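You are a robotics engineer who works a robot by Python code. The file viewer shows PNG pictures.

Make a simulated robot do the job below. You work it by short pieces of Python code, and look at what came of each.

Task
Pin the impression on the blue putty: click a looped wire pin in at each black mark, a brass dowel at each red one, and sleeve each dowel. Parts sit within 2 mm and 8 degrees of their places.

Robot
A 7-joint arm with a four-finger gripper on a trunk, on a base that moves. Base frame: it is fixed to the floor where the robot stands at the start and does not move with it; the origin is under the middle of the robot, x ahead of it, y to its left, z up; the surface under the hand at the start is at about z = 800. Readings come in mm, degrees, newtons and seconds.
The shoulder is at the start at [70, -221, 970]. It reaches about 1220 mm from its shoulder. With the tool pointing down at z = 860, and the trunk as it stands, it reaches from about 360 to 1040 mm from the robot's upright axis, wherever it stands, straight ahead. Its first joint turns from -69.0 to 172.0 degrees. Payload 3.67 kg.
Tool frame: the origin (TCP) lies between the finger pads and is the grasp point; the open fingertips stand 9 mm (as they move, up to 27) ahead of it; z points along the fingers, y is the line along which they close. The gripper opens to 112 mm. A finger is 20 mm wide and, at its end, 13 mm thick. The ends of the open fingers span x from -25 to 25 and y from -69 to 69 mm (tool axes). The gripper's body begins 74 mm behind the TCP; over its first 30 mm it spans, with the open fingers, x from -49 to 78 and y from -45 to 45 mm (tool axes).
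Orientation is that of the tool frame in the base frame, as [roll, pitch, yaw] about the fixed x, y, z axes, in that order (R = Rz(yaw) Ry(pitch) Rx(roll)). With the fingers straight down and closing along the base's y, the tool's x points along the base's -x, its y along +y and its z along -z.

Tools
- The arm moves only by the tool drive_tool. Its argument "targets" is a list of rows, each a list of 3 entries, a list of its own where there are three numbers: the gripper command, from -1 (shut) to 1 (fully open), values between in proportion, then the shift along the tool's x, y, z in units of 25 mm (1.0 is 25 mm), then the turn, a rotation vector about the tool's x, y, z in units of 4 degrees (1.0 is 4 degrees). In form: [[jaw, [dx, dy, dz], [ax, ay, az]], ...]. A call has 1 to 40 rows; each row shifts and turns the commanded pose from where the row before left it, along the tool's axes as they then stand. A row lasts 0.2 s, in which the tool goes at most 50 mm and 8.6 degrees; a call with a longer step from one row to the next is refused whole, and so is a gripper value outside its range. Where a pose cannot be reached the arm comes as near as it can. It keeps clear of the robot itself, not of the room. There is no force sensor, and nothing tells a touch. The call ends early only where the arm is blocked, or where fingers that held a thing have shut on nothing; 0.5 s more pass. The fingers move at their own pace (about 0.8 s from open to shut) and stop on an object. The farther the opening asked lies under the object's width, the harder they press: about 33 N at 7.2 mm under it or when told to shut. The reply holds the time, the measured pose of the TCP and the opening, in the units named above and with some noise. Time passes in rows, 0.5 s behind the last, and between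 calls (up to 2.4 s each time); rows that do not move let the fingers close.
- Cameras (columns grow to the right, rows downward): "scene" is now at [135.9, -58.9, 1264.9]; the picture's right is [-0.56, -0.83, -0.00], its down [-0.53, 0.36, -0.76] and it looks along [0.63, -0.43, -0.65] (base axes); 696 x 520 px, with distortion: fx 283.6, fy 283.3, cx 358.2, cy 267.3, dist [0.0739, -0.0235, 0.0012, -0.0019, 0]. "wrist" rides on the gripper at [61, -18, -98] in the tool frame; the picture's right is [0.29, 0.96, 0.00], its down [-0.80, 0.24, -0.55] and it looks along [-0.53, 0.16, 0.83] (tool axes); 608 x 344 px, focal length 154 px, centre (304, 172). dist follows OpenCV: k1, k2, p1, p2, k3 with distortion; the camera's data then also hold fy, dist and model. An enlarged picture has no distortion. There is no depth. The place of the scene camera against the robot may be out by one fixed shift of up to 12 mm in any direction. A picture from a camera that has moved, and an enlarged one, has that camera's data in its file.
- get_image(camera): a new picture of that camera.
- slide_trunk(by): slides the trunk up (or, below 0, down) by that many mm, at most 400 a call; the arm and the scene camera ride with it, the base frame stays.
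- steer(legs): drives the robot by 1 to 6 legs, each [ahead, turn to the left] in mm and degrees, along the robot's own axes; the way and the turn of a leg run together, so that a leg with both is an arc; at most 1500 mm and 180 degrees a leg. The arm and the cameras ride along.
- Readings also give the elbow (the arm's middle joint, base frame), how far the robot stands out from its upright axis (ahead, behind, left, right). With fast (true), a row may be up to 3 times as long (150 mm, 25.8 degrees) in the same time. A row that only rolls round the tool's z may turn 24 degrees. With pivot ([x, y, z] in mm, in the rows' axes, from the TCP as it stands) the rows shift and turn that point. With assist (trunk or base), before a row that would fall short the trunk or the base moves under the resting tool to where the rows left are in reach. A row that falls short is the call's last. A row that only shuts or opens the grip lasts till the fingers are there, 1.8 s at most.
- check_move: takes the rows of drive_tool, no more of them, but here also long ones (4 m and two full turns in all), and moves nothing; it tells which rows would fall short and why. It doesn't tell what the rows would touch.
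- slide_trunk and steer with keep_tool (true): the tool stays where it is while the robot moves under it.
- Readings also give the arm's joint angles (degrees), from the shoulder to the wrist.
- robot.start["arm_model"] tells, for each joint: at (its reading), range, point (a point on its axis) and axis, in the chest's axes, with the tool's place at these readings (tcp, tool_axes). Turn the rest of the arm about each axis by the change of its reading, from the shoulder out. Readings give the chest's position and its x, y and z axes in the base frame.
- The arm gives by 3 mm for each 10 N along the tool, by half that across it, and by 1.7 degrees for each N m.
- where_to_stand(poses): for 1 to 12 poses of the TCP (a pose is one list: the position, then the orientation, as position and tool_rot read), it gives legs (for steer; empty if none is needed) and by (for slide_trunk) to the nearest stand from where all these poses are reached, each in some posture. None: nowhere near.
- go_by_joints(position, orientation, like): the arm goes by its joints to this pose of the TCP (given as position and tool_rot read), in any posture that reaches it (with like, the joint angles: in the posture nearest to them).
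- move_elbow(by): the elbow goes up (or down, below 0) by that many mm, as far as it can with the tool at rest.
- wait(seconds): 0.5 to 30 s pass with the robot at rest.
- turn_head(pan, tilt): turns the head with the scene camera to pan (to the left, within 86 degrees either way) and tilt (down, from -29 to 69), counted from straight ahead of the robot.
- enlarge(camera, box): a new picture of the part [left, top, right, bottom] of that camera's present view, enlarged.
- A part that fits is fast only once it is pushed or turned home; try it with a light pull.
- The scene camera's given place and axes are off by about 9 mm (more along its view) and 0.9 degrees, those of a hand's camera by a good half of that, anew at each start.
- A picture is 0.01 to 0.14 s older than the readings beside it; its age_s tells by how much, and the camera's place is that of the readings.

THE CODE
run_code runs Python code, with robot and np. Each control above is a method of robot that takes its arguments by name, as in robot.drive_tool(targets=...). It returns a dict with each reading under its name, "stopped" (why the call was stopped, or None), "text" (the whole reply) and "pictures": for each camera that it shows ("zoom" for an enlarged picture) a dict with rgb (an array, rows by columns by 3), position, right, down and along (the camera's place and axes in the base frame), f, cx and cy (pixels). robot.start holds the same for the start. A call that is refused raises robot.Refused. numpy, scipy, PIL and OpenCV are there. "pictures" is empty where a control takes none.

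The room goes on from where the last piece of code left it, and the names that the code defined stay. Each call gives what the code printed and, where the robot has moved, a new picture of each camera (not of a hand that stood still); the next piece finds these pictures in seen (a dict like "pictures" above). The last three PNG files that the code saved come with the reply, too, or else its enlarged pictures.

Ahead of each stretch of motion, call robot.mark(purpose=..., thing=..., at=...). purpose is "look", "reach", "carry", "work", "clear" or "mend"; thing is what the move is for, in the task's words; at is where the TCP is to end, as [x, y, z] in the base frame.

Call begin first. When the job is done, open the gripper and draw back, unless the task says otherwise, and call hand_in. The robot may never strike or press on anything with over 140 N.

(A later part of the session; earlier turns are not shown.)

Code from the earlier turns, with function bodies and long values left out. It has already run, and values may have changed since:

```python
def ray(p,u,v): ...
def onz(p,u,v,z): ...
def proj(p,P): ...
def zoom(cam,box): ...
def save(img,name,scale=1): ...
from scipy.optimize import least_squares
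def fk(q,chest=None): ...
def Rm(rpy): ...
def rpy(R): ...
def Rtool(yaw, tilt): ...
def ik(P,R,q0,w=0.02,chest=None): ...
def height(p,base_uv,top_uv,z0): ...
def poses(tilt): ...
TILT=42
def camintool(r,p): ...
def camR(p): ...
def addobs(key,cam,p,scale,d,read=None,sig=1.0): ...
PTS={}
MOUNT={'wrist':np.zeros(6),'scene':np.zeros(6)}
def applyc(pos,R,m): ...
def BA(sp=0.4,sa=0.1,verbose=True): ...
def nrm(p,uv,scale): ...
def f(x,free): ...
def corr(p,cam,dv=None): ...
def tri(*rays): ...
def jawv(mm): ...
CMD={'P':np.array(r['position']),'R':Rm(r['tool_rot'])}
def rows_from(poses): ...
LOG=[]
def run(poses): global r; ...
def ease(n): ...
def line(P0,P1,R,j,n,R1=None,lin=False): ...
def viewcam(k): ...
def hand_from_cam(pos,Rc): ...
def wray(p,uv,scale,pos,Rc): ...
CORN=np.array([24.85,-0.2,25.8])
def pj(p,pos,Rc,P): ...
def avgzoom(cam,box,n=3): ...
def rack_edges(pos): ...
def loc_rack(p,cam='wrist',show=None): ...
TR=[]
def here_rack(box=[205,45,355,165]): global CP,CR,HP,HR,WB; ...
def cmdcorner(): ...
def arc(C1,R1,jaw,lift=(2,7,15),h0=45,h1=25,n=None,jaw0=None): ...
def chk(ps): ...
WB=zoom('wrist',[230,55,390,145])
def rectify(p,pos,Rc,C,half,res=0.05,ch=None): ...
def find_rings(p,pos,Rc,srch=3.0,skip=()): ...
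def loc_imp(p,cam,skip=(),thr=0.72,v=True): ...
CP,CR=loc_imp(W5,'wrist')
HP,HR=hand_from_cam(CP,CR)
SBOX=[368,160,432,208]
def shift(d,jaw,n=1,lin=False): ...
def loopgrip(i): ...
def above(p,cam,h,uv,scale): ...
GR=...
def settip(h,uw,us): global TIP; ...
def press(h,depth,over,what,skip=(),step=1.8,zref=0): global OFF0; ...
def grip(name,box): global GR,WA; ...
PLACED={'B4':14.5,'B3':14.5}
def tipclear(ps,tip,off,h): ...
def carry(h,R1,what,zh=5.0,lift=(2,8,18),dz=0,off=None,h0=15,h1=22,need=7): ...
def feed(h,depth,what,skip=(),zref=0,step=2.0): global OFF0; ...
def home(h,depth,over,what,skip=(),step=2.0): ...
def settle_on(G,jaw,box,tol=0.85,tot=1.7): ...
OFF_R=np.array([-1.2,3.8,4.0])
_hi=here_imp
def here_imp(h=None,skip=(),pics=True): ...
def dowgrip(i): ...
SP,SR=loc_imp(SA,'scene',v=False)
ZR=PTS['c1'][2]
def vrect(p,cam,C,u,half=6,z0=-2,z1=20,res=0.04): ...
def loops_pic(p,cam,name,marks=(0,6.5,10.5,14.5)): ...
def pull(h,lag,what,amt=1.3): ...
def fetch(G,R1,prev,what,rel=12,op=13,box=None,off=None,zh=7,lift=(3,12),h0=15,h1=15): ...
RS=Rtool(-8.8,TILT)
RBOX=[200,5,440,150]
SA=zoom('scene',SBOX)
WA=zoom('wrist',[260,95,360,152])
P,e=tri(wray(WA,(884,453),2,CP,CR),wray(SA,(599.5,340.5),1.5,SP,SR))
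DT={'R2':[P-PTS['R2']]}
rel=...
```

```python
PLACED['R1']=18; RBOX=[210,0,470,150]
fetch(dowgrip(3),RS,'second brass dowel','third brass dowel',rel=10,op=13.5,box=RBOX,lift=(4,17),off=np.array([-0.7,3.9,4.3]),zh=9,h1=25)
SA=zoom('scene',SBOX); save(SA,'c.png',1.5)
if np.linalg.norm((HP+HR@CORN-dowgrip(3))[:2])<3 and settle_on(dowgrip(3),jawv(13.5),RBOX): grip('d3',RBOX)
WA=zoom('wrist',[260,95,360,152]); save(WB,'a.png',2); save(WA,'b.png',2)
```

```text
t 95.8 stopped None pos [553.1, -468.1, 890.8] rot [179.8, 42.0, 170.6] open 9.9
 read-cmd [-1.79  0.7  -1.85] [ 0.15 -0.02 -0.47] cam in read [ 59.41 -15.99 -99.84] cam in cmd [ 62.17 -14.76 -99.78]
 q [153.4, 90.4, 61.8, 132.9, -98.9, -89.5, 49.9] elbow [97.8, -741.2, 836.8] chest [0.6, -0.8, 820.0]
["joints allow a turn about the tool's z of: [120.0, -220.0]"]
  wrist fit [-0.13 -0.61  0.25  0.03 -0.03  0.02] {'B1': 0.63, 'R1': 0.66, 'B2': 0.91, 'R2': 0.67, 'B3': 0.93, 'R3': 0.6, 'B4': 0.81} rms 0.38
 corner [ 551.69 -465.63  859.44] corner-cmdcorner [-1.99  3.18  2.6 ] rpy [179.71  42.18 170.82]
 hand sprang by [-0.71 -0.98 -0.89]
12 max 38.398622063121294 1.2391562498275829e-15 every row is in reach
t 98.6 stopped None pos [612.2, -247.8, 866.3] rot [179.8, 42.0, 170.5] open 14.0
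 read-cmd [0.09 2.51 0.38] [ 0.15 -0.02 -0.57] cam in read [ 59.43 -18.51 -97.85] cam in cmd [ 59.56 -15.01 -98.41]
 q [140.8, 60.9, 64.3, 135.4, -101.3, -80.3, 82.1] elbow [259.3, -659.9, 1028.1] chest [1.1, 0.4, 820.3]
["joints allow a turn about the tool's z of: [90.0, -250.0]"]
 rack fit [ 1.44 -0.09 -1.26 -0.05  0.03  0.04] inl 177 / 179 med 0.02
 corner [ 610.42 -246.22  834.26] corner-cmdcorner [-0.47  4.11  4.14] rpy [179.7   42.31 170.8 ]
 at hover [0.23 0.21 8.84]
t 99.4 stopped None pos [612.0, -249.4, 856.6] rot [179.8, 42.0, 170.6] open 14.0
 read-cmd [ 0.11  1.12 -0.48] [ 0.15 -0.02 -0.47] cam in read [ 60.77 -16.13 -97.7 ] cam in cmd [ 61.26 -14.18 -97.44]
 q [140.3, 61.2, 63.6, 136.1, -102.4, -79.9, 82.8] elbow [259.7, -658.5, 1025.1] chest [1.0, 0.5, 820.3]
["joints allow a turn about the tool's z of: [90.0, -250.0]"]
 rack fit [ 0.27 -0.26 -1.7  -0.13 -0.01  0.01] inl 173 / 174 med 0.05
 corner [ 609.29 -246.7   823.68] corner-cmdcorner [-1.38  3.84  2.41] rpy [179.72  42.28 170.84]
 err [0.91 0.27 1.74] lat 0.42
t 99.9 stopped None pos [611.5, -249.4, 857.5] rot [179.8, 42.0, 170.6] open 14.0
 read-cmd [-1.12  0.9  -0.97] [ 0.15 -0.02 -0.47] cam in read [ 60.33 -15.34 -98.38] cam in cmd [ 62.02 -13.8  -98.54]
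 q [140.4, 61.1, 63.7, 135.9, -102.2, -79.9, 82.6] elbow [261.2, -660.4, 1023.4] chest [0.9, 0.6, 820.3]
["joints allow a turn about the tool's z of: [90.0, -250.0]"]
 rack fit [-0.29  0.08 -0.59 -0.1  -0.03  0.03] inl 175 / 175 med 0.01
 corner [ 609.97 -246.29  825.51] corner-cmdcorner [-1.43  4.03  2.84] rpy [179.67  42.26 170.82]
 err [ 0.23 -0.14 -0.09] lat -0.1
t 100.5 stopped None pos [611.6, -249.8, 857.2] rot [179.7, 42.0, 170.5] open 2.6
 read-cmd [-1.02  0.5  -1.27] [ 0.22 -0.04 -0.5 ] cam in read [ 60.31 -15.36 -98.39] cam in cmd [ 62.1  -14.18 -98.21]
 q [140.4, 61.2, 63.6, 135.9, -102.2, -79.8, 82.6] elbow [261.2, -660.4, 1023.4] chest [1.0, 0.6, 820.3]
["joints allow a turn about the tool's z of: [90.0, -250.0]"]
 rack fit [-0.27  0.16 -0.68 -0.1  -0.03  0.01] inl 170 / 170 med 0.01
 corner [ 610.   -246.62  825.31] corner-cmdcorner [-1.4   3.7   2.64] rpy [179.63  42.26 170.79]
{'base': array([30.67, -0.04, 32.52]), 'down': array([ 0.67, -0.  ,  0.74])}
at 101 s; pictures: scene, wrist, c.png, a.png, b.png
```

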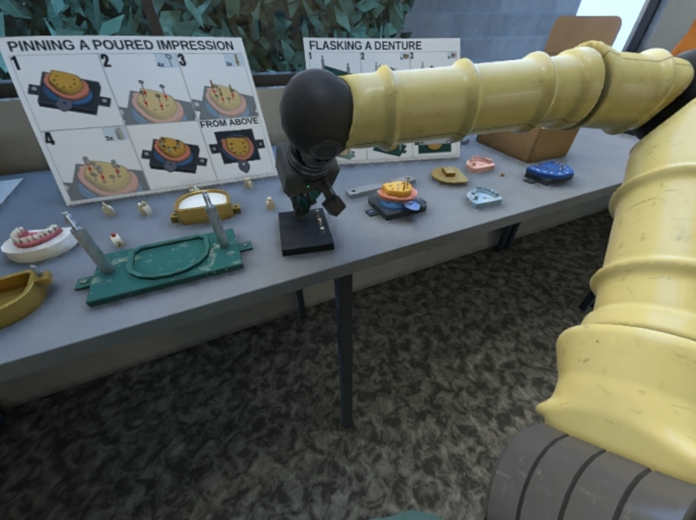

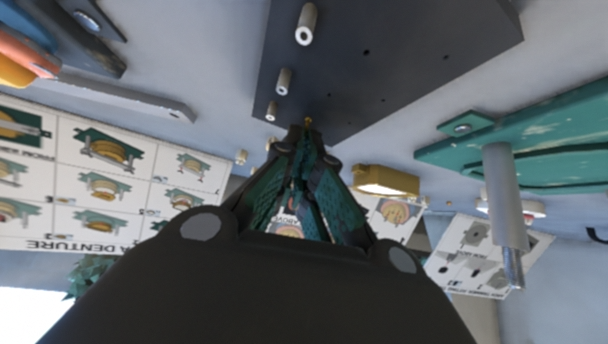

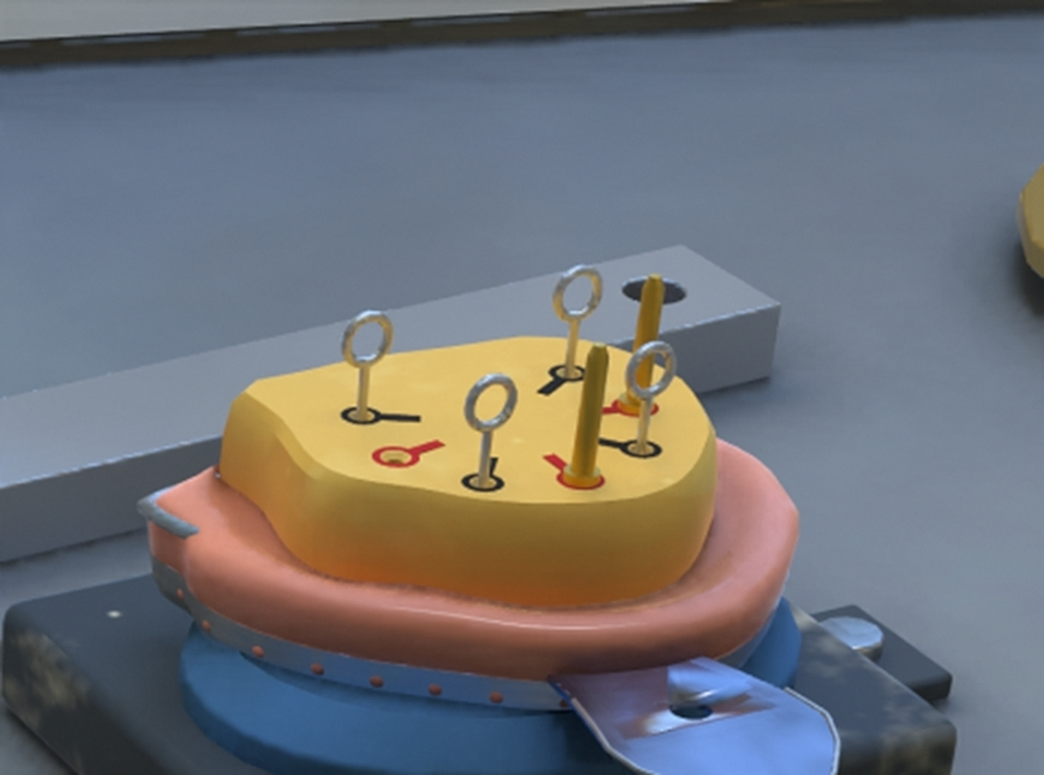

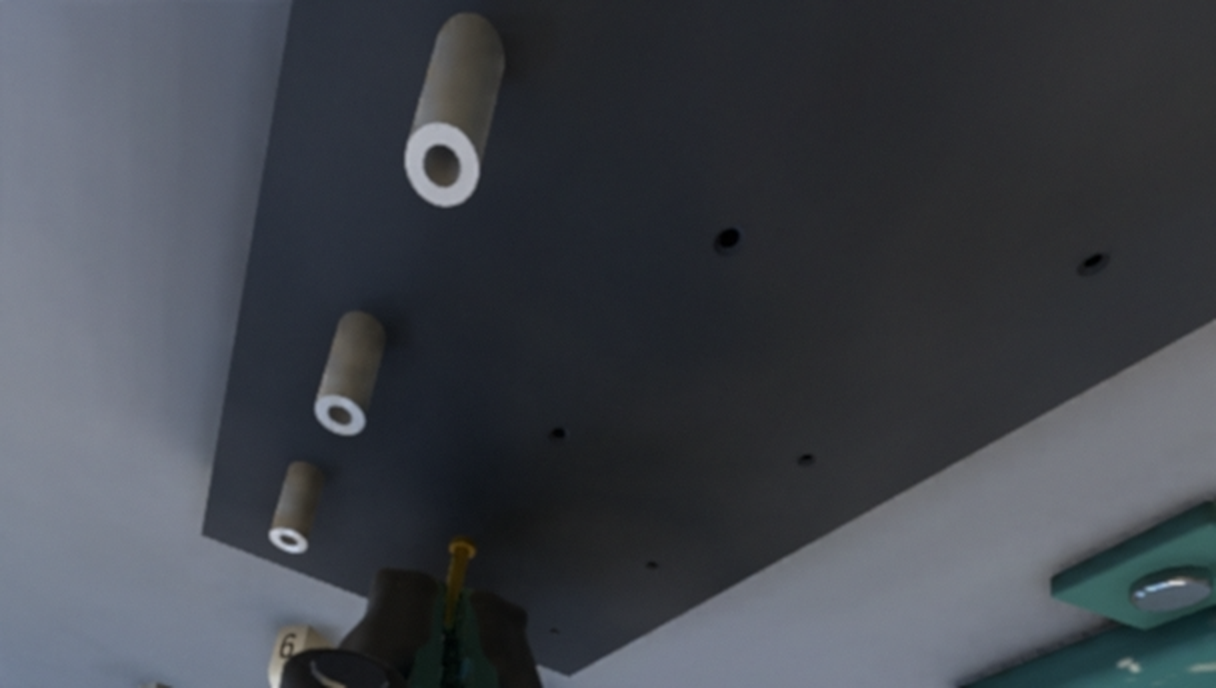

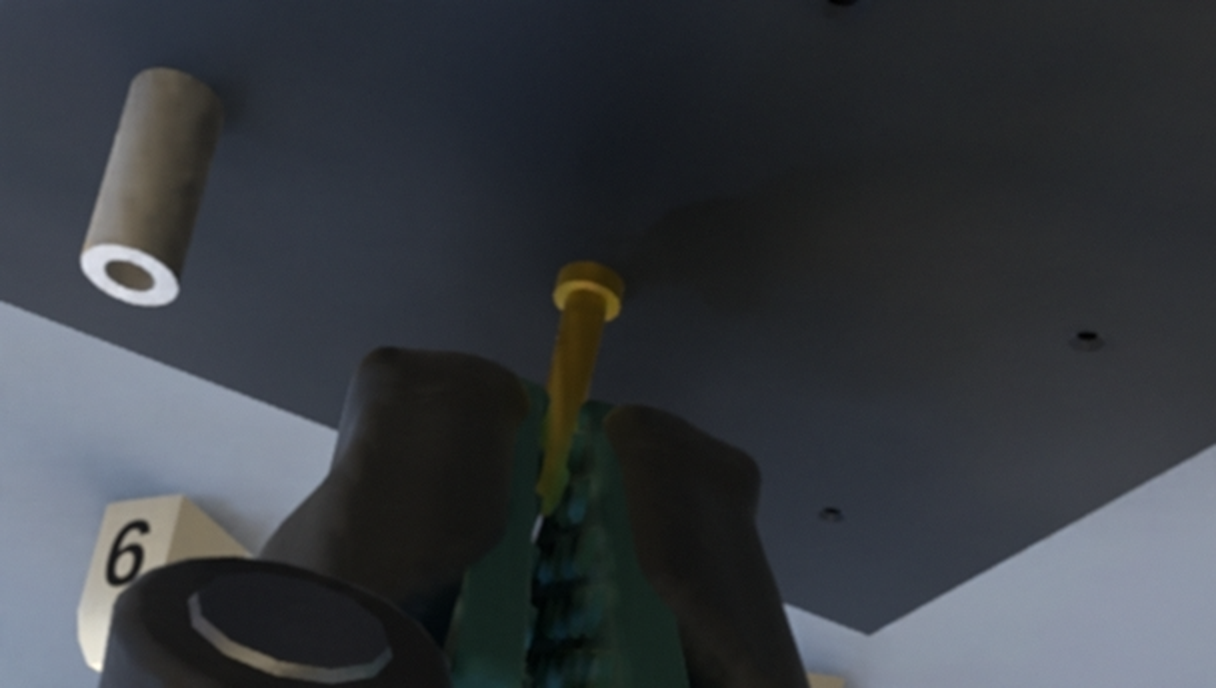

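```python
prev=None
for l in LOG:
    rr=l[2]; p,R,_=fk(rr['joint angles'],np.array([0,0,820.])); c=p+R@CORN
    cc=l[0]+l[1]@CORN
    tr=[t for t in TR if t[3] is rr]
    v=(tr[-1][1]+tr[-1][2]@CORN-cc) if tr else None
    if cc[1]<-400: print(rr['time_s'],rr['opening'],'cmdz',round(cc[2],1),'fk-cmd',c-cc,'vis',v,'ax',np.array(rr['chest axes'])[2,:2]*1e4)
```

```text
22.2 1.1 cmdz 874.3 fk-cmd [-1.5   2.74 -0.27] vis None ax [ 2. -8.]
23.2 1.1 cmdz 865.8 fk-cmd [-1.28  2.3   0.32] vis [-0.8   2.63  2.75] ax [ 1. -9.]
24.4 1.1 cmdz 857.0 fk-cmd [-1.33  2.48  2.74] vis [-1.03  2.8   5.38] ax [-1. -7.]
25.2 1.1 cmdz 853.5 fk-cmd [-1.95  2.08  2.65] vis [-1.43  2.75  4.9 ] ax [ 1. -5.]
25.7 1.1 cmdz 851.5 fk-cmd [-2.15  2.57  4.1 ] vis [-1.86  2.84  6.65] ax [-3. -3.]
26.5 1.1 cmdz 856.7 fk-cmd [-1.94  2.61  0.36] vis [-1.34  2.77  1.65] ax [  4. -10.]
27.1 12.9 cmdz 856.7 fk-cmd [-2.57  2.81  1.24] vis None ax [ 2. -9.]
37.4 1.2 cmdz 867.7 fk-cmd [-1.93  1.78  0.54] vis [-1.01  2.12  2.65] ax [ 3. -8.]
39.7 1.2 cmdz 850.8 fk-cmd [-2.05  2.15  3.08] vis [-1.31  2.29  6.78] ax [-1. -5.]
40.6 1.2 cmdz 856.1 fk-cmd [-2.01  2.9  -0.59] vis [-0.99  2.35  1.71] ax [  3. -10.]
41.2 12.9 cmdz 856.1 fk-cmd [-1.68  3.05  1.01] vis None ax [ 1. -9.]
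51.9 1.2 cmdz 868.8 fk-cmd [-1.91  3.25  0.83] vis [-1.18  3.27  3.34] ax [  1. -11.]
52.9 1.2 cmdz 860.9 fk-cmd [-1.79  2.55  1.4 ] vis [-0.96  3.58  3.96] ax [ 0. -7.]
54.1 1.2 cmdz 850.9 fk-cmd [-1.28  2.91  3.79] vis [-0.76  3.51  7.44] ax [-3. -1.]
55.0 1.2 cmdz 856.2 fk-cmd [-1.51  3.18  0.12] vis [-0.64  3.74  2.15] ax [ 2. -8.]
55.6 12.9 cmdz 856.2 fk-cmd [-1.33  2.26  0.81] vis None ax [ 2. -8.]
66.1 1.2 cmdz 866.8 fk-cmd [-2.97  1.59 -0.37] vis [-2.48  2.02  3.14] ax [ 2. -7.]
67.2 1.2 cmdz 859.7 fk-cmd [-3.58  2.13  0.08] vis [-2.52  2.    3.62] ax [ 1. -9.]
68.7 1.2 cmdz 849.5 fk-cmd [-2.53  1.43  3.63] vis [-2.35  1.7   7.5 ] ax [-3. -4.]
69.7 1.2 cmdz 855.1 fk-cmd [-2.96  2.08 -0.88] vis [-2.1   1.97  2.28] ax [  3. -15.]
70.5 8.1 cmdz 855.1 fk-cmd [-1.89  2.59  0.67] vis None ax [ 2. -8.]
78.7 2.7 cmdz 870.1 fk-cmd [-2.17  3.94  1.61] vis [-1.38  2.98  3.45] ax [  1. -10.]
79.8 2.7 cmdz 862.2 fk-cmd [-2.69  2.43  1.11] vis [-1.84  2.36  4.09] ax [ 2. -8.]
81.0 2.7 cmdz 852.7 fk-cmd [-1.85  1.45  4.27] vis [-1.84  1.71  7.68] ax [-4. -2.]
81.8 2.7 cmdz 858.2 fk-cmd [-2.45  2.65 -1.04] vis [-1.55  2.38  2.22] ax [ 1. -6.]
82.4 10.0 cmdz 858.2 fk-cmd [-2.1   2.22 -0.05] vis [-1.62  1.31  2.74] ax [ 2. -8.]
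91.6 3.0 cmdz 870.7 fk-cmd [-1.17  3.05  2.82] vis [-1.06  4.46  5.25] ax [ 1. -7.]
92.9 3.0 cmdz 861.0 fk-cmd [-1.17  2.64  2.08] vis [-1.23  4.23  4.87] ax [-1. -3.]
94.1 3.0 cmdz 851.1 fk-cmd [-1.3   2.16  6.15] vis [-1.51  4.2   9.35] ax [-5.  2.]
94.9 3.0 cmdz 856.8 fk-cmd [-1.05  2.8   0.69] vis [-1.28  4.16  3.49] ax [ 0. -4.]
95.8 9.9 cmdz 856.8 fk-cmd [-1.89  1.95 -0.32] vis [-1.99  3.18  2.6 ] ax [ 1. -7.]
at 101 s; pictures: none, as the robot has not moved
```

```python
TIP=GR['base']+7*GR['down']
carry('R3',RS,'third brass dowel to a red mark',zh=6.5,h0=20,h1=35,need=6.5,off=np.array([-1.5,3.7,3.0])); WBOX=[225,65,365,144]; here_imp('R3')
save(WB,'c.png',2)
```

```text
h1 35 {'B4': 8.4, 'B3': 8.4, 'B2': 27.5, 'B1': 31.7, 'R2': 19.4, 'R1': 31.8}
12 max 36.05762102487637 1.746940168401738e-15 every row is in reach
t 103.2 stopped None pos [561.7, -431.7, 906.4] rot [179.7, 42.0, 170.5] open 2.6
 read-cmd [-0.12  1.21 -1.03] [ 0.22 -0.04 -0.5 ] cam in read [ 60.31 -18.53 -98.67] cam in cmd [ 61.39 -16.51 -98.16]
 q [149.1, 85.4, 66.1, 133.2, -97.5, -88.8, 54.9] elbow [121.9, -734.7, 874.9] chest [1.0, 0.4, 820.8]
["joints allow a turn about the tool's z of: [110.0, -220.0]"]
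  wrist fit [ 1.14  0.68 -0.36  0.01 -0.03  0.03] {'B1': 0.79, 'R1': 0.59, 'B2': 0.89, 'R2': 0.64, 'B3': 0.9, 'R3': 0.72, 'B4': 0.79} rms 0.31
 corner [ 559.58 -430.23  874.54] corner-cmdcorner [-1.02  2.69  2.92] rpy [179.65  42.1  170.75]
 tip - hole [ 0.52 -0.94  6.42]
 tip px wrist [608.49 377.46] scene [403.2  409.94]
at 103 s; pictures: scene, wrist, a.png, b.png, c.png
```

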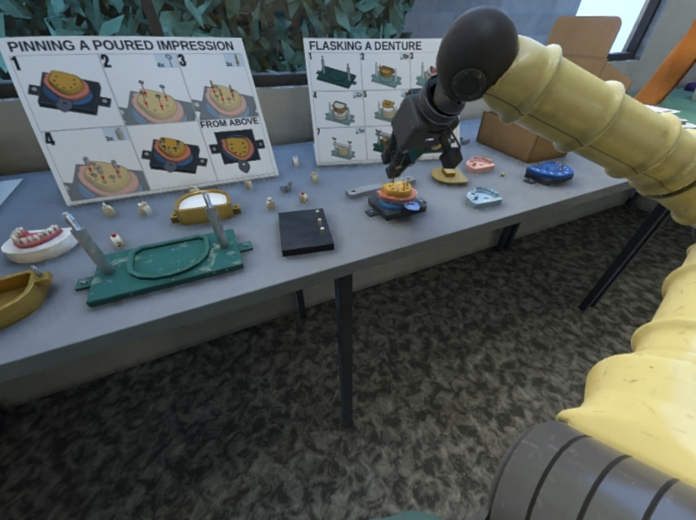

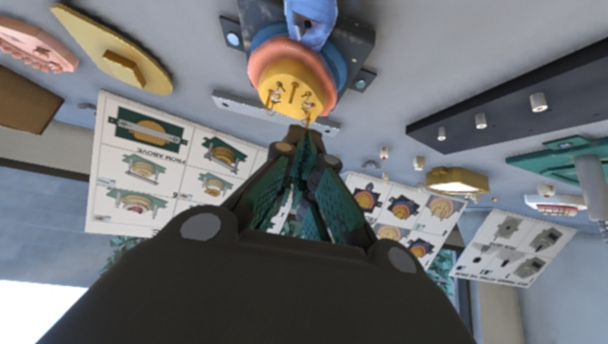

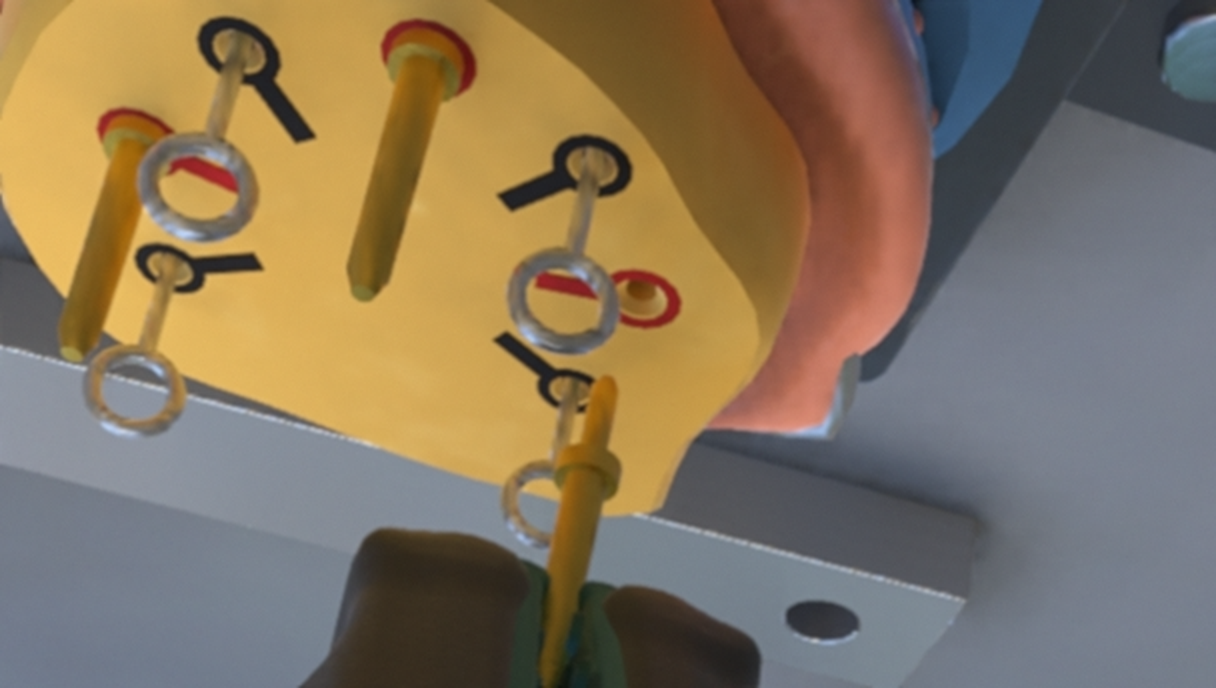

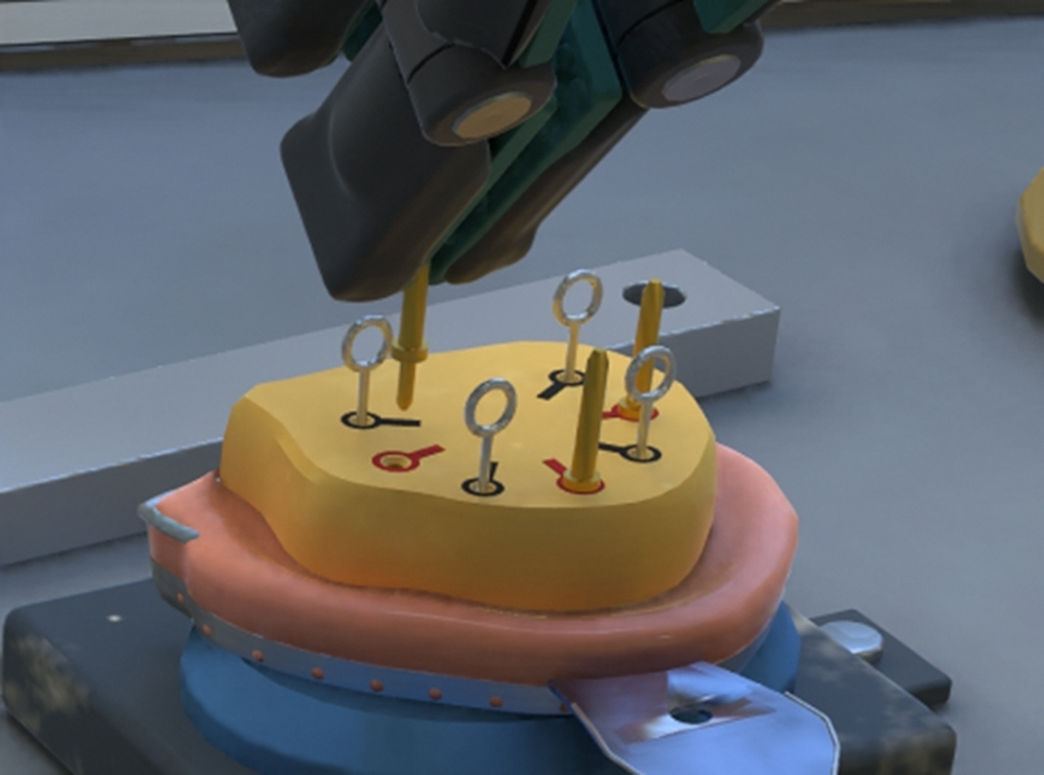

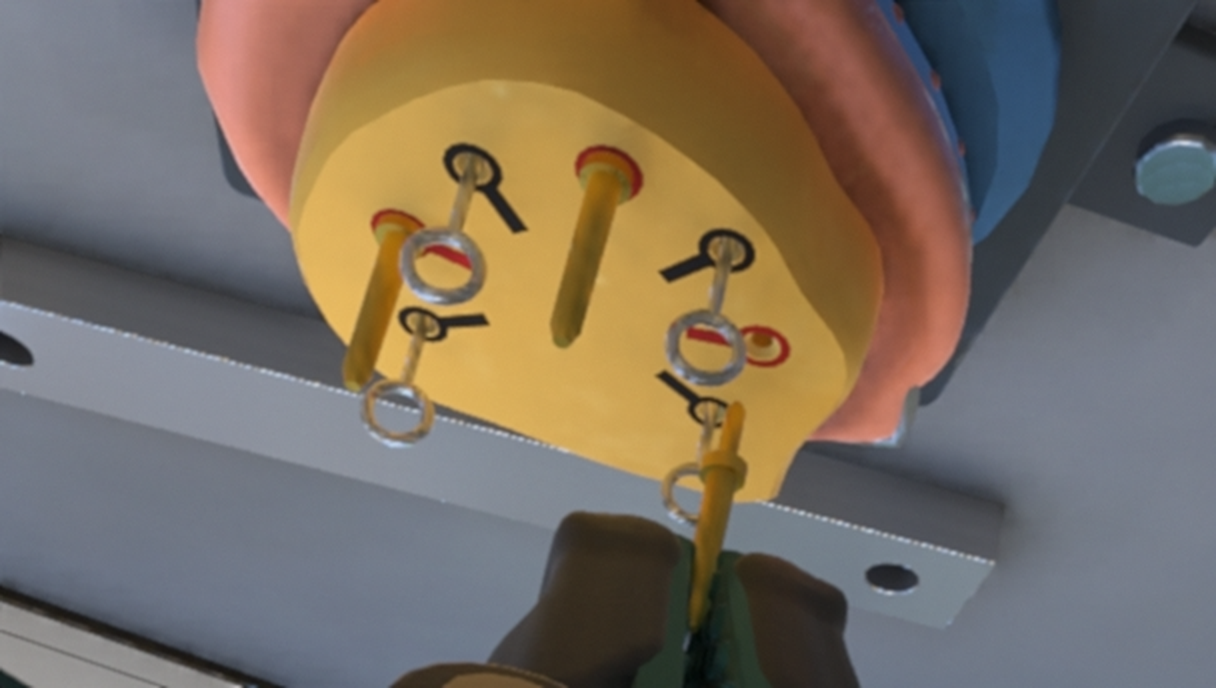

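```python
SKIP=('R1','R2')
def here_imp(h=None,skip=(),pics=True): return _hi(h,SKIP,pics)
for h,uw,us in (('R2',(363,295),(599.5,351)),('R1',(72,356),(655.5,281)),('B1',(135,390),(578,297)),('B2',(197,187),(651.5,374)),('B3',(563.5,301),(491,407))):
    P,e=tri(wray(WA,uw,2,CP,CR),wray(SA,us,1.5,SP,SR)); print(h,'top',P-PTS[h],np.round(e,2)); DT.setdefault(h,[]).append(P-PTS[h])
settip('R3',(606.5,378),(403.5,408.5))
SKIP=('R1','R2','R3')
rel,lag=feed('R3',2.0,'feed the third brass dowel into its hole')
if rel[2]<-1.0 and np.hypot(*rel[:2])<0.9:
    rel,lag=home('R3',7.2,4.8,'click the third brass dowel home')
    if rel[2]<-6.7: rel,lag=pull('R3',lag,'light pull on the third brass dowel',amt=1.7)
```

```text
R2 top [-0.11 -0.34 17.48] [0.13 0.13]
R1 top [-0.43 -0.24 17.57] [0.08 0.08]
B1 top [-0.03  0.07 10.87] [0.09 0.09]
B2 top [ 0.03 -0.21 10.5 ] [0.01 0.01]
B3 top [-0.14  0.13 10.62] [0.02 0.02]
tip [35.25 -0.18 37.7 ] was [35.37 -0.07 37.7 ] gap [0.05 0.05] rel [ 0.59 -1.07  6.5 ]
t 104.5 stopped None pos [559.2, -432.0, 900.4] rot [179.5, 42.0, 170.4] open 2.6
 read-cmd [-2.03 -0.16  1.47] [ 0.37 -0.06 -0.47] cam in read [ 61.51 -15.98 -96.57] cam in cmd [ 62.17 -15.75 -99.  ]
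 q [148.9, 86.0, 65.7, 133.9, -98.0, -88.4, 55.2] elbow [118.2, -737.8, 873.0] chest [0.9, 0.6, 820.8]
["joints allow a turn about the tool's z of: [110.0, -220.0]"]
  wrist fit [-0.16  1.36 -0.68 -0.02 -0.01  0.01] {'B1': 0.6, 'B2': 0.9, 'B3': 0.92, 'B4': 0.44} rms 0.3
 corner [ 558.11 -429.05  867.45] corner-cmdcorner [-1.9   2.8   4.32] rpy [179.37  42.24 170.62]
 tip - hole [-0.83  0.16 -0.59]
 tip px wrist [606.45 378.75] scene [398.76 469.1 ]
 lag [-0.88  0.11  1.41]
at 104 s; pictures: scene, wrist, a.png, b.png
```

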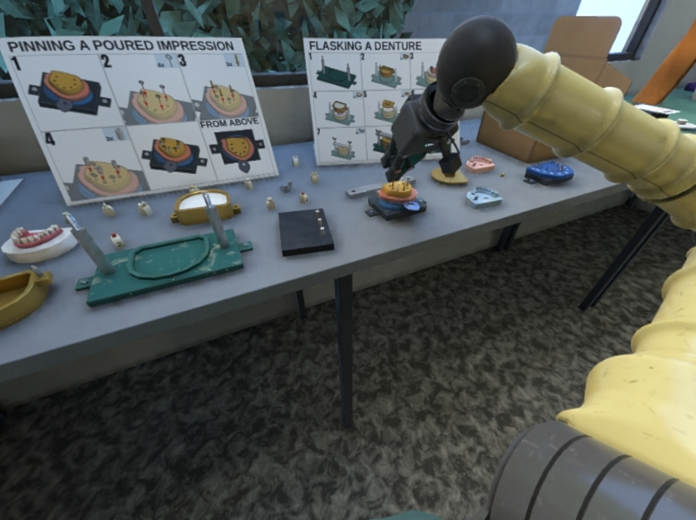

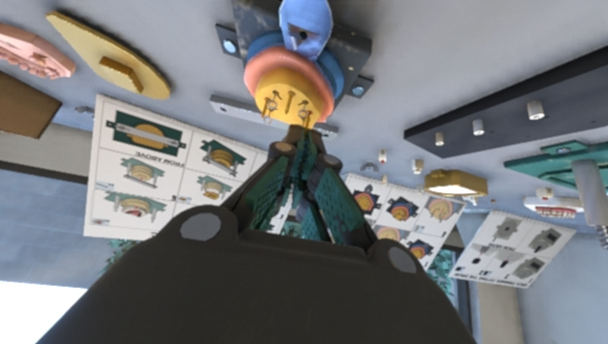

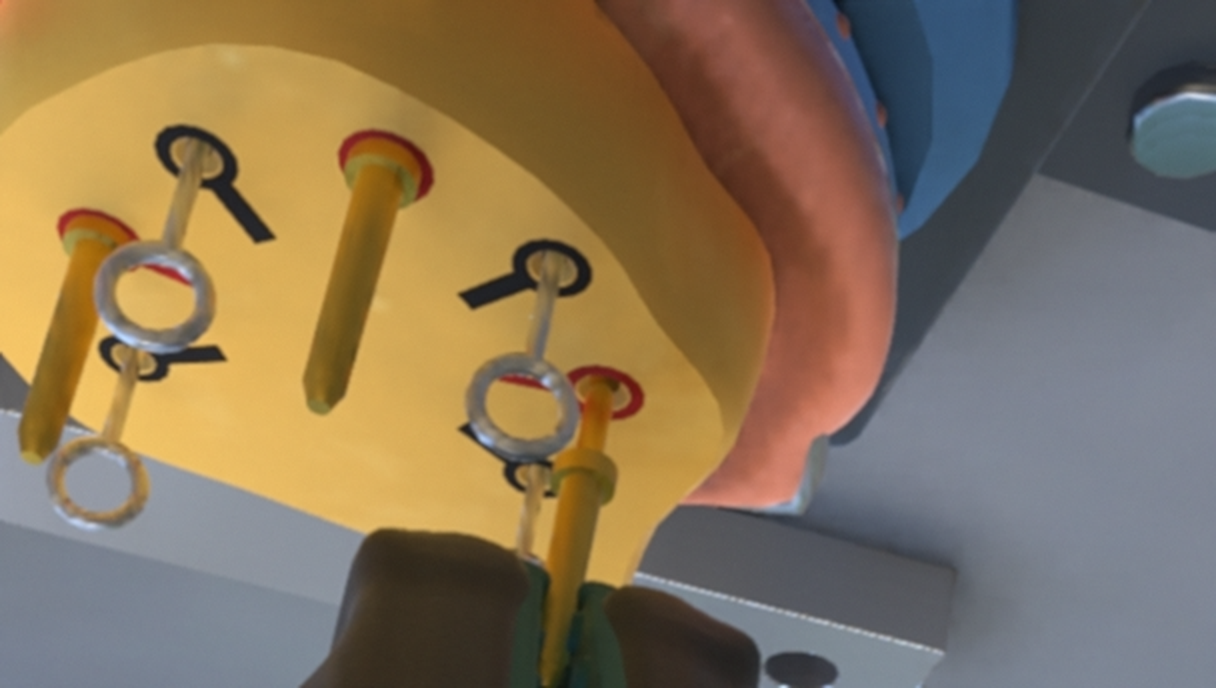

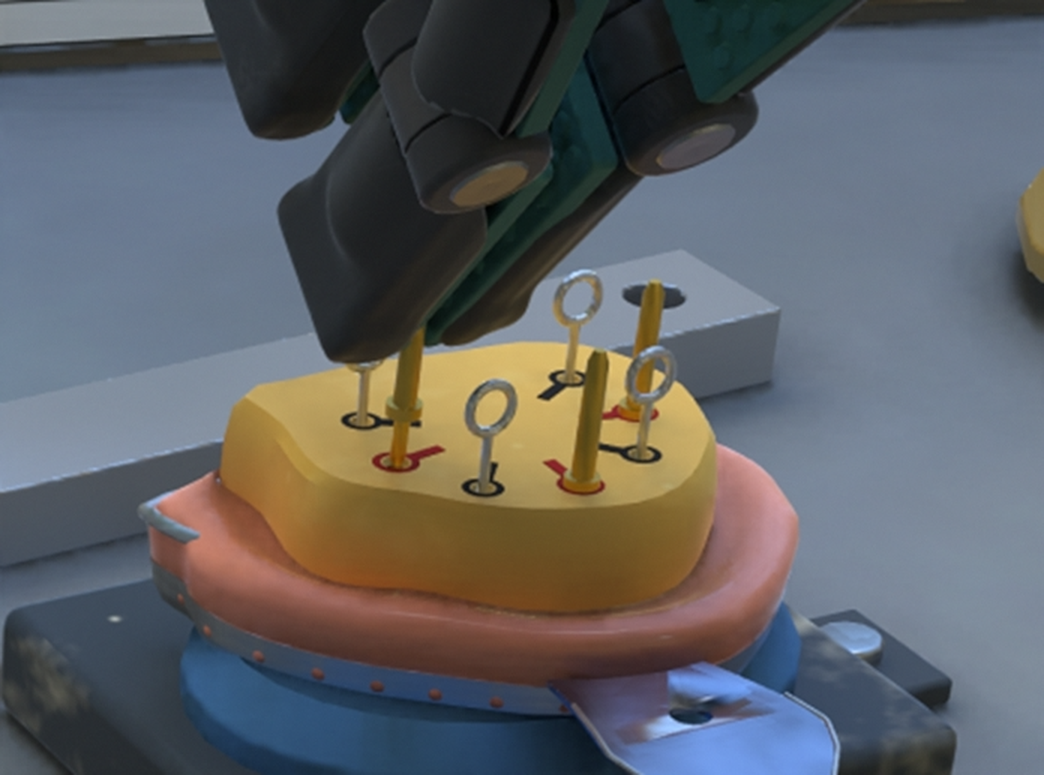

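```python
for h in DT: PTS[h+'t']=PTS[h]+np.mean(DT[h],0)
PTS['B4t']=PTS['B4']+[0,0.05,10.3]
def loc_pts(p,cam,pts,scale,skip=None):
    P0=np.array(p['position'],float); R0=camR(p)
    S=np.array([PTS[k] for k in pts]); U=(np.array(list(pts.values()),float)+.5)/scale-.5
    def f(d):
        pos,Rc=applyc(P0,R0,MOUNT[cam]+d); return np.r_[((pj(p,pos,Rc,S)-U)/.4).ravel(),d/[1,1,1,.1,.1,.1]]
    s=least_squares(f,np.zeros(6),loss='soft_l1',f_scale=2); print(' fit',s.x,'res',(s.fun[:-6]*.4*scale).round(1))
    return applyc(P0,R0,MOUNT[cam]+s.x)
CP,CR=loc_pts(WA,'wrist',dict(B2=(196,156),B3=(552,268),R3=(605,392.5),R2t=(319,407),R1t=(32,459),B1t=(98,483),B2t=(154.5,296),B3t=(523,406.5)),2)
HP,HR=hand_from_cam(CP,CR); rel=HP+HR@TIP-PTS['R3']; print(rel)
robot.mark(purpose='work',thing='feed the third brass dowel into its hole',at=list(map(float,CMD['P']+[0,0,-2])))
shift([-rel[0]*.8,-rel[1]*.8,-2.0],-1,2,lin=True); here_imp('R3')
```

```text
fit [-0.03  1.16 -0.42 -0.07 -0.09 -0.01] res [ 0.4  0.4  0.3 -0.  -2.  -0.2  0.8 -0.5 -1.1 -0.6  0.4  0.4 -0.8  0.2  1.   0.3]
[-0.55  0.06 -0.75]
t 105.0 stopped None pos [561.2, -432.0, 899.1] rot [179.6, 41.8, 170.5] open 2.6
 read-cmd [-0.47 -0.11  2.17] [ 0.33  0.15 -0.43] cam in read [ 61.95 -16.15 -99.1 ] cam in cmd [  60.63  -15.65 -101.25]
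 q [148.8, 85.9, 65.6, 133.9, -98.0, -88.4, 55.2] elbow [118.2, -737.8, 873.0] chest [-1.8, -0.4, 821.9]
["joints allow a turn about the tool's z of: [110.0, -220.0]"]
  wrist fit [ 0.34  0.05 -0.21  0.   -0.    0.02] {'B1': 0.58, 'B2': 0.89, 'B3': 0.92, 'B4': 0.49} rms 0.18
 corner [ 557.98 -428.94  866.15] corner-cmdcorner [-2.46  2.96  5.03] rpy [179.51  41.98 170.63]
 tip - hole [-1.03  0.25 -1.89]
 tip px wrist [606.45 378.75] scene [395.87 480.27]
at 105 s; pictures: scene, wrist, a.png, b.png
```

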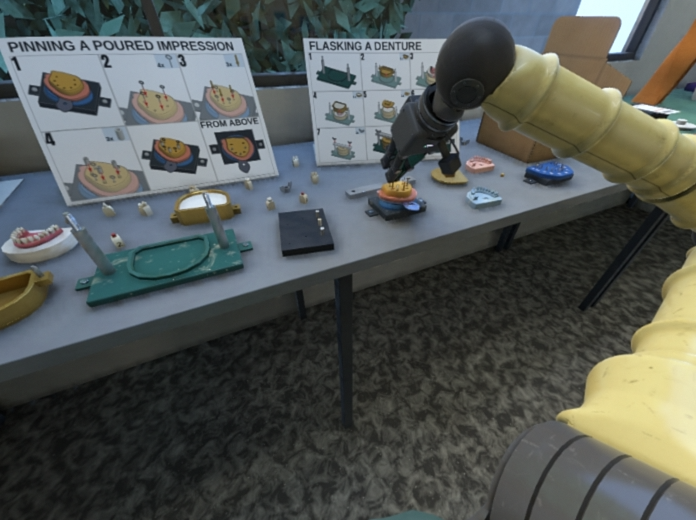

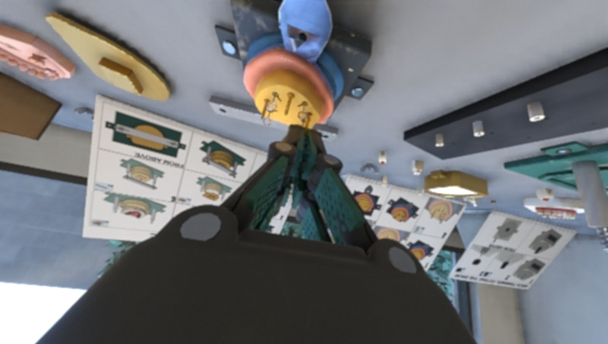

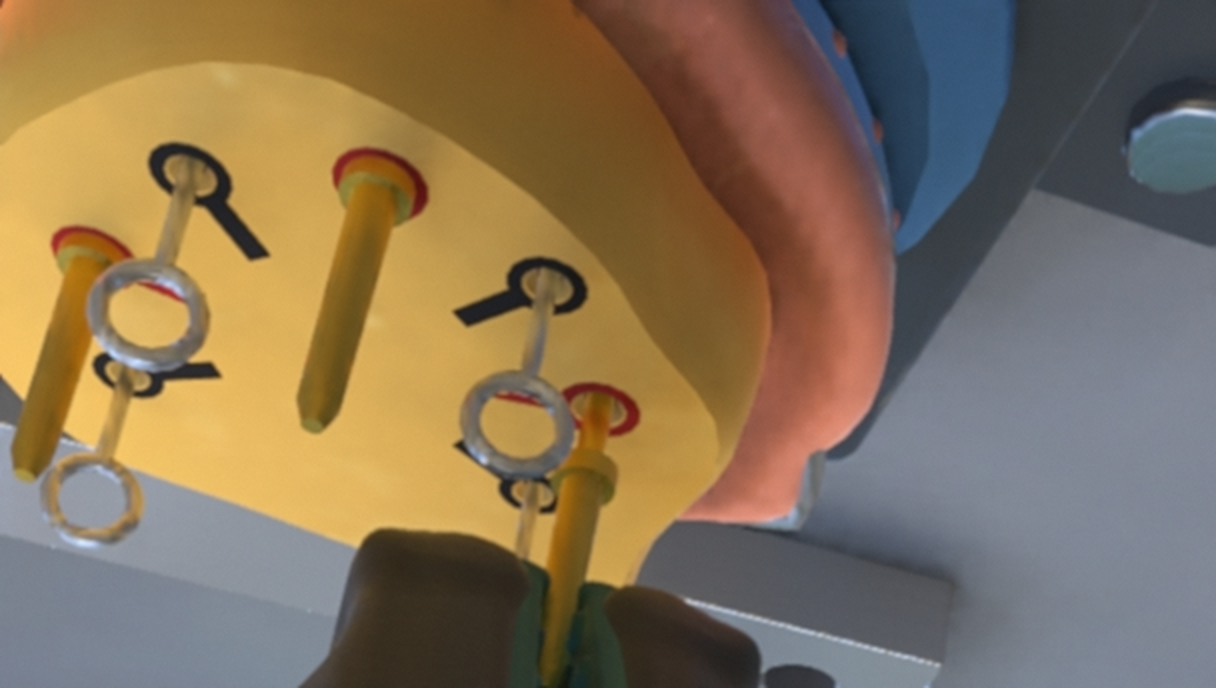

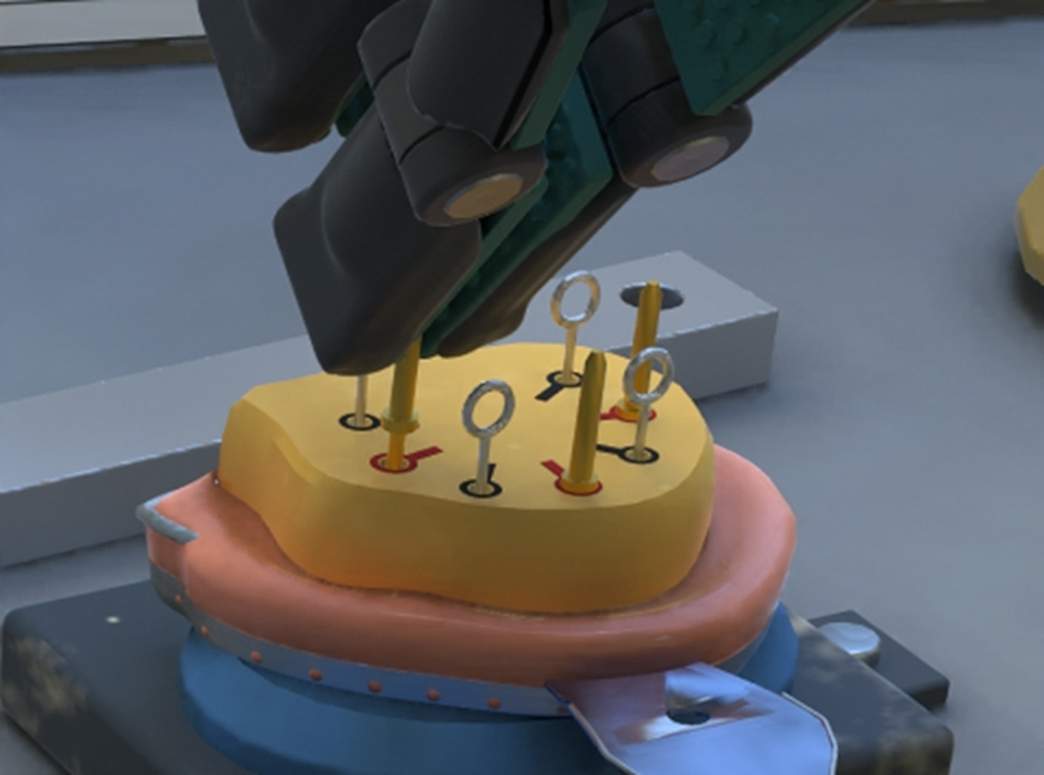

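```python
CP,CR=loc_pts(WA,'wrist',dict(B2=(190,173),B3=(547,286),R2t=(313,426.5),R1t=(26,476),B1t=(92,499.5),B2t=(148,315),B3t=(518,425.5)),2)
HP,HR=hand_from_cam(CP,CR); rel=HP+HR@TIP-PTS['R3']; print(rel)
OFF0=np.array([-1.6,2.8,3.6])
rel,lag=home('R3',7.2,4.8,'click the third brass dowel home')
if rel[2]<-6.6: rel,lag=pull('R3',lag,'light pull on the third brass dowel',amt=1.9)
```

```text
fit [ 0.27 -0.35 -0.04 -0.13  0.02 -0.02] res [ 0.5  1.6 -0.1  0.3  0.4 -1.  -1.5 -0.1  0.6  0.5 -0.5 -0.5  0.3 -0.3]
[-0.78  0.18 -2.06]
t 106.1 stopped None pos [560.3, -429.9, 892.3] rot [179.6, 42.0, 170.6] open 2.6
 read-cmd [-2.15  2.17  4.06] [ 0.29 -0.05 -0.33] cam in read [ 59.49 -19.41 -99.05] cam in cmd [  58.75  -17.12 -103.71]
 q [148.5, 86.3, 65.3, 134.3, -98.7, -88.0, 55.3] elbow [118.3, -737.1, 869.7] chest [-1.8, -0.1, 821.9]
["joints allow a turn about the tool's z of: [110.0, -220.0]"]
  wrist fit [ 1.94 -0.07 -0.1   0.    0.02  0.03] {'B1': 0.65, 'B2': 0.89, 'B3': 0.91, 'B4': -0.01} rms 0.2
 corner [ 558.49 -428.96  860.49] corner-cmdcorner [-2.73  3.12  8.05] rpy [179.57  42.19 170.73]
 tip - hole [-0.47  0.21 -7.55]
 tip px wrist [606.45 378.75] scene [390.31 521.56]
 lag [-1.13  0.32  4.45]
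t 107.0 stopped None pos [560.7, -429.9, 892.5] rot [179.8, 41.6, 170.6] open 2.6
 read-cmd [-1.07  1.98 -2.09] [ 0.21  0.37 -0.47] cam in read [ 61.41 -19.35 -98.05] cam in cmd [ 63.28 -16.73 -97.9 ]
 q [148.6, 86.0, 65.3, 134.1, -98.3, -88.3, 55.3] elbow [122.6, -736.6, 872.5] chest [-1.4, -0.8, 821.6]
["joints allow a turn about the tool's z of: [110.0, -220.0]"]
  wrist fit [ 0.95  1.95  0.02 -0.03  0.01  0.02] {'B1': 0.59, 'B2': 0.89, 'B3': 0.92, 'B4': -0.02} rms 0.18
 corner [ 558.56 -428.99  860.64] corner-cmdcorner [-1.98  2.9   1.85] rpy [179.63  41.72 170.78]
 tip - hole [-0.53  0.19 -7.4 ]
 tip px wrist [606.45 378.75] scene [389.56 515.5 ]
 lag [-0.38  0.1  -1.75]
at 107 s; pictures: scene, wrist, a.png, b.png
```

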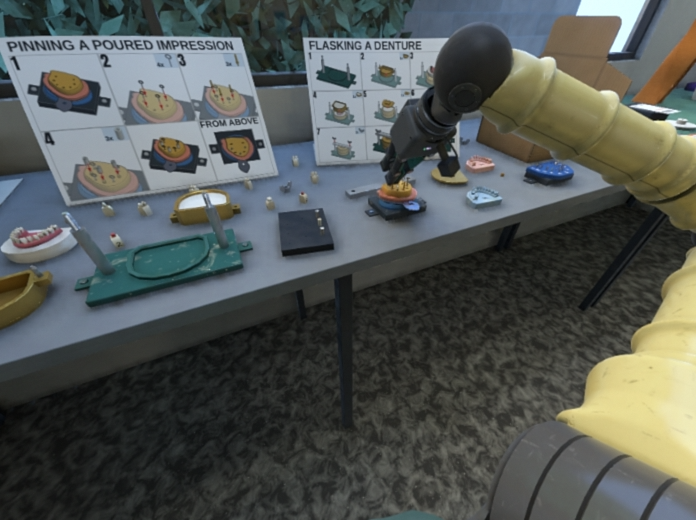

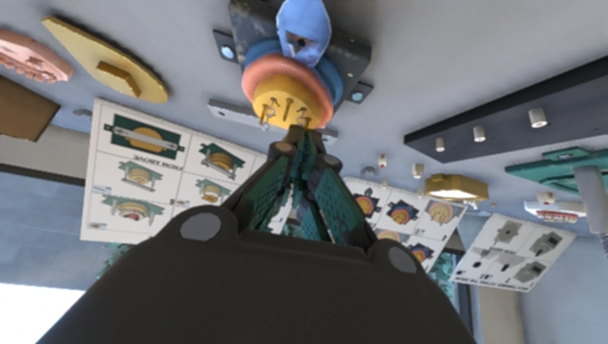

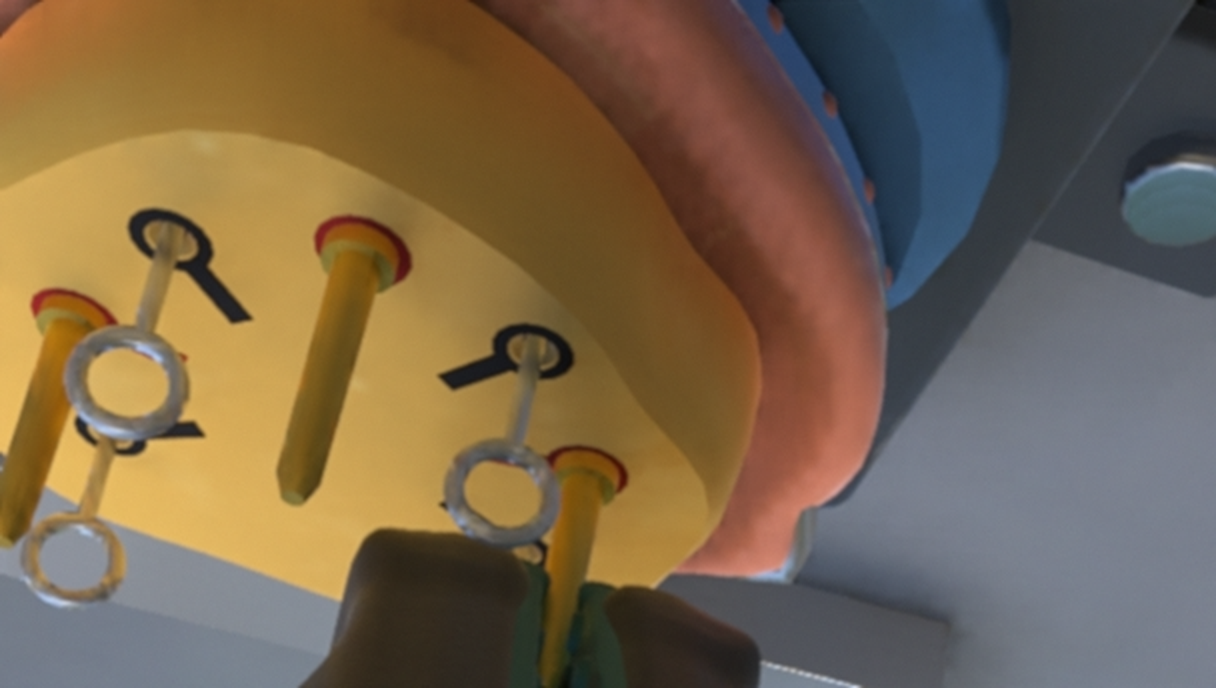

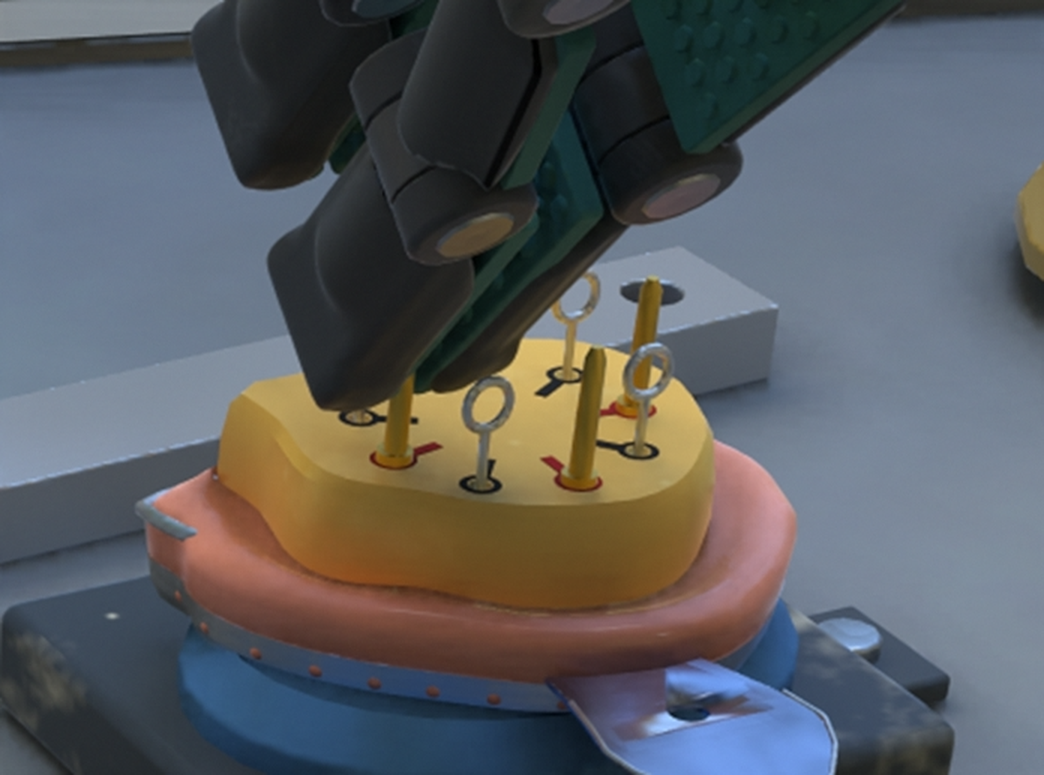

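```python
PLACED['R3']=18; RBOX=[240,10,480,150]
def slgrip(i): return np.r_[PTS['s%d'%i][:2],ZR+6.9]
fetch(slgrip(2),RS,'third brass dowel','first sleeve',rel=10,op=17,box=RBOX,lift=(4,17),off=np.array([-1.3,3.5,3.4]),zh=8,h1=25)
SA=zoom('scene',SBOX); save(SA,'c.png',1.5)
if np.linalg.norm((HP+HR@CORN-slgrip(2))[:2])<3: ok=settle_on(slgrip(2),jawv(17),RBOX,tol=0.8,tot=1.4); print(ok)
WA=zoom('wrist',[260,95,360,152]); save(WB,'a.png',2); save(WA,'b.png',2)
```

```text
t 107.7 stopped None pos [560.9, -430.5, 894.2] rot [-179.9, 41.9, 171.0] open 10.0
 read-cmd [-0.87  1.38 -0.39] [-0.06  0.11 -0.27] cam in read [ 59.7  -16.86 -98.82] cam in cmd [ 60.63 -15.07 -99.41]
 q [148.6, 85.9, 65.3, 134.1, -98.6, -88.2, 55.3] elbow [120.7, -738.6, 873.3] chest [-1.4, -0.6, 821.8]
["joints allow a turn about the tool's z of: [110.0, -220.0]"]
  wrist fit [ 0.4   0.35 -0.03 -0.01  0.01  0.  ] {'B1': 0.63, 'B2': 0.9, 'B3': 0.93, 'B4': 0.44} rms 0.04
 corner [ 559.56 -428.73  862.54] corner-cmdcorner [-0.99  3.16  3.75] rpy [179.94  41.96 170.94]
 hand sprang by [1.   0.26 1.9 ]
10 max 36.33674434664654 1.6735067006972853e-15 every row is in reach
t 110.1 stopped None pos [571.7, -268.1, 862.8] rot [180.0, 42.0, 170.7] open 16.7
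 read-cmd [-0.9  -1.08 -0.92] [ 0.   0.  -0.5] cam in read [ 60.43 -16.73 -98.55] cam in cmd [ 61.69 -16.97 -98.45]
 q [143.5, 65.7, 64.1, 140.0, -100.1, -82.6, 81.4] elbow [226.6, -680.5, 1008.6] chest [-1.4, -0.5, 821.5]
["joints allow a turn about the tool's z of: [90.0, -250.0]"]
 rack fit [ 0.56  0.41  0.55  0.    0.34 -0.1 ] inl 144 / 151 med 0.1
 corner [ 570.69 -265.12  830.36] corner-cmdcorner [-0.7   1.92  2.44] rpy [179.95  42.09 171.18]
 at hover [ 0.6  -1.58  7.04]
t 111.0 stopped None pos [572.1, -265.2, 856.1] rot [180.0, 42.0, 170.7] open 16.7
 read-cmd [ 0.1   0.24 -0.59] [ 0.   0.  -0.5] cam in read [ 60.3  -18.67 -98.83] cam in cmd [ 60.76 -17.46 -98.46]
 q [143.1, 65.6, 63.7, 140.6, -100.9, -82.3, 82.1] elbow [228.1, -681.6, 1005.0] chest [-1.4, -0.5, 821.5]
["joints allow a turn about the tool's z of: [90.0, -250.0]"]
 rack fit [ 1.17  0.15 -0.38  0.13  0.14 -0.06] inl 144 / 153 med 0.1
 corner [ 569.54 -263.75  823.61] corner-cmdcorner [-1.24  1.7   2.73] rpy [-179.97   41.99  171.18]
 err [ 0.54  0.21 -0.29] lat 0.29
True
at 111 s; pictures: scene, wrist, c.png, a.png, b.png
```

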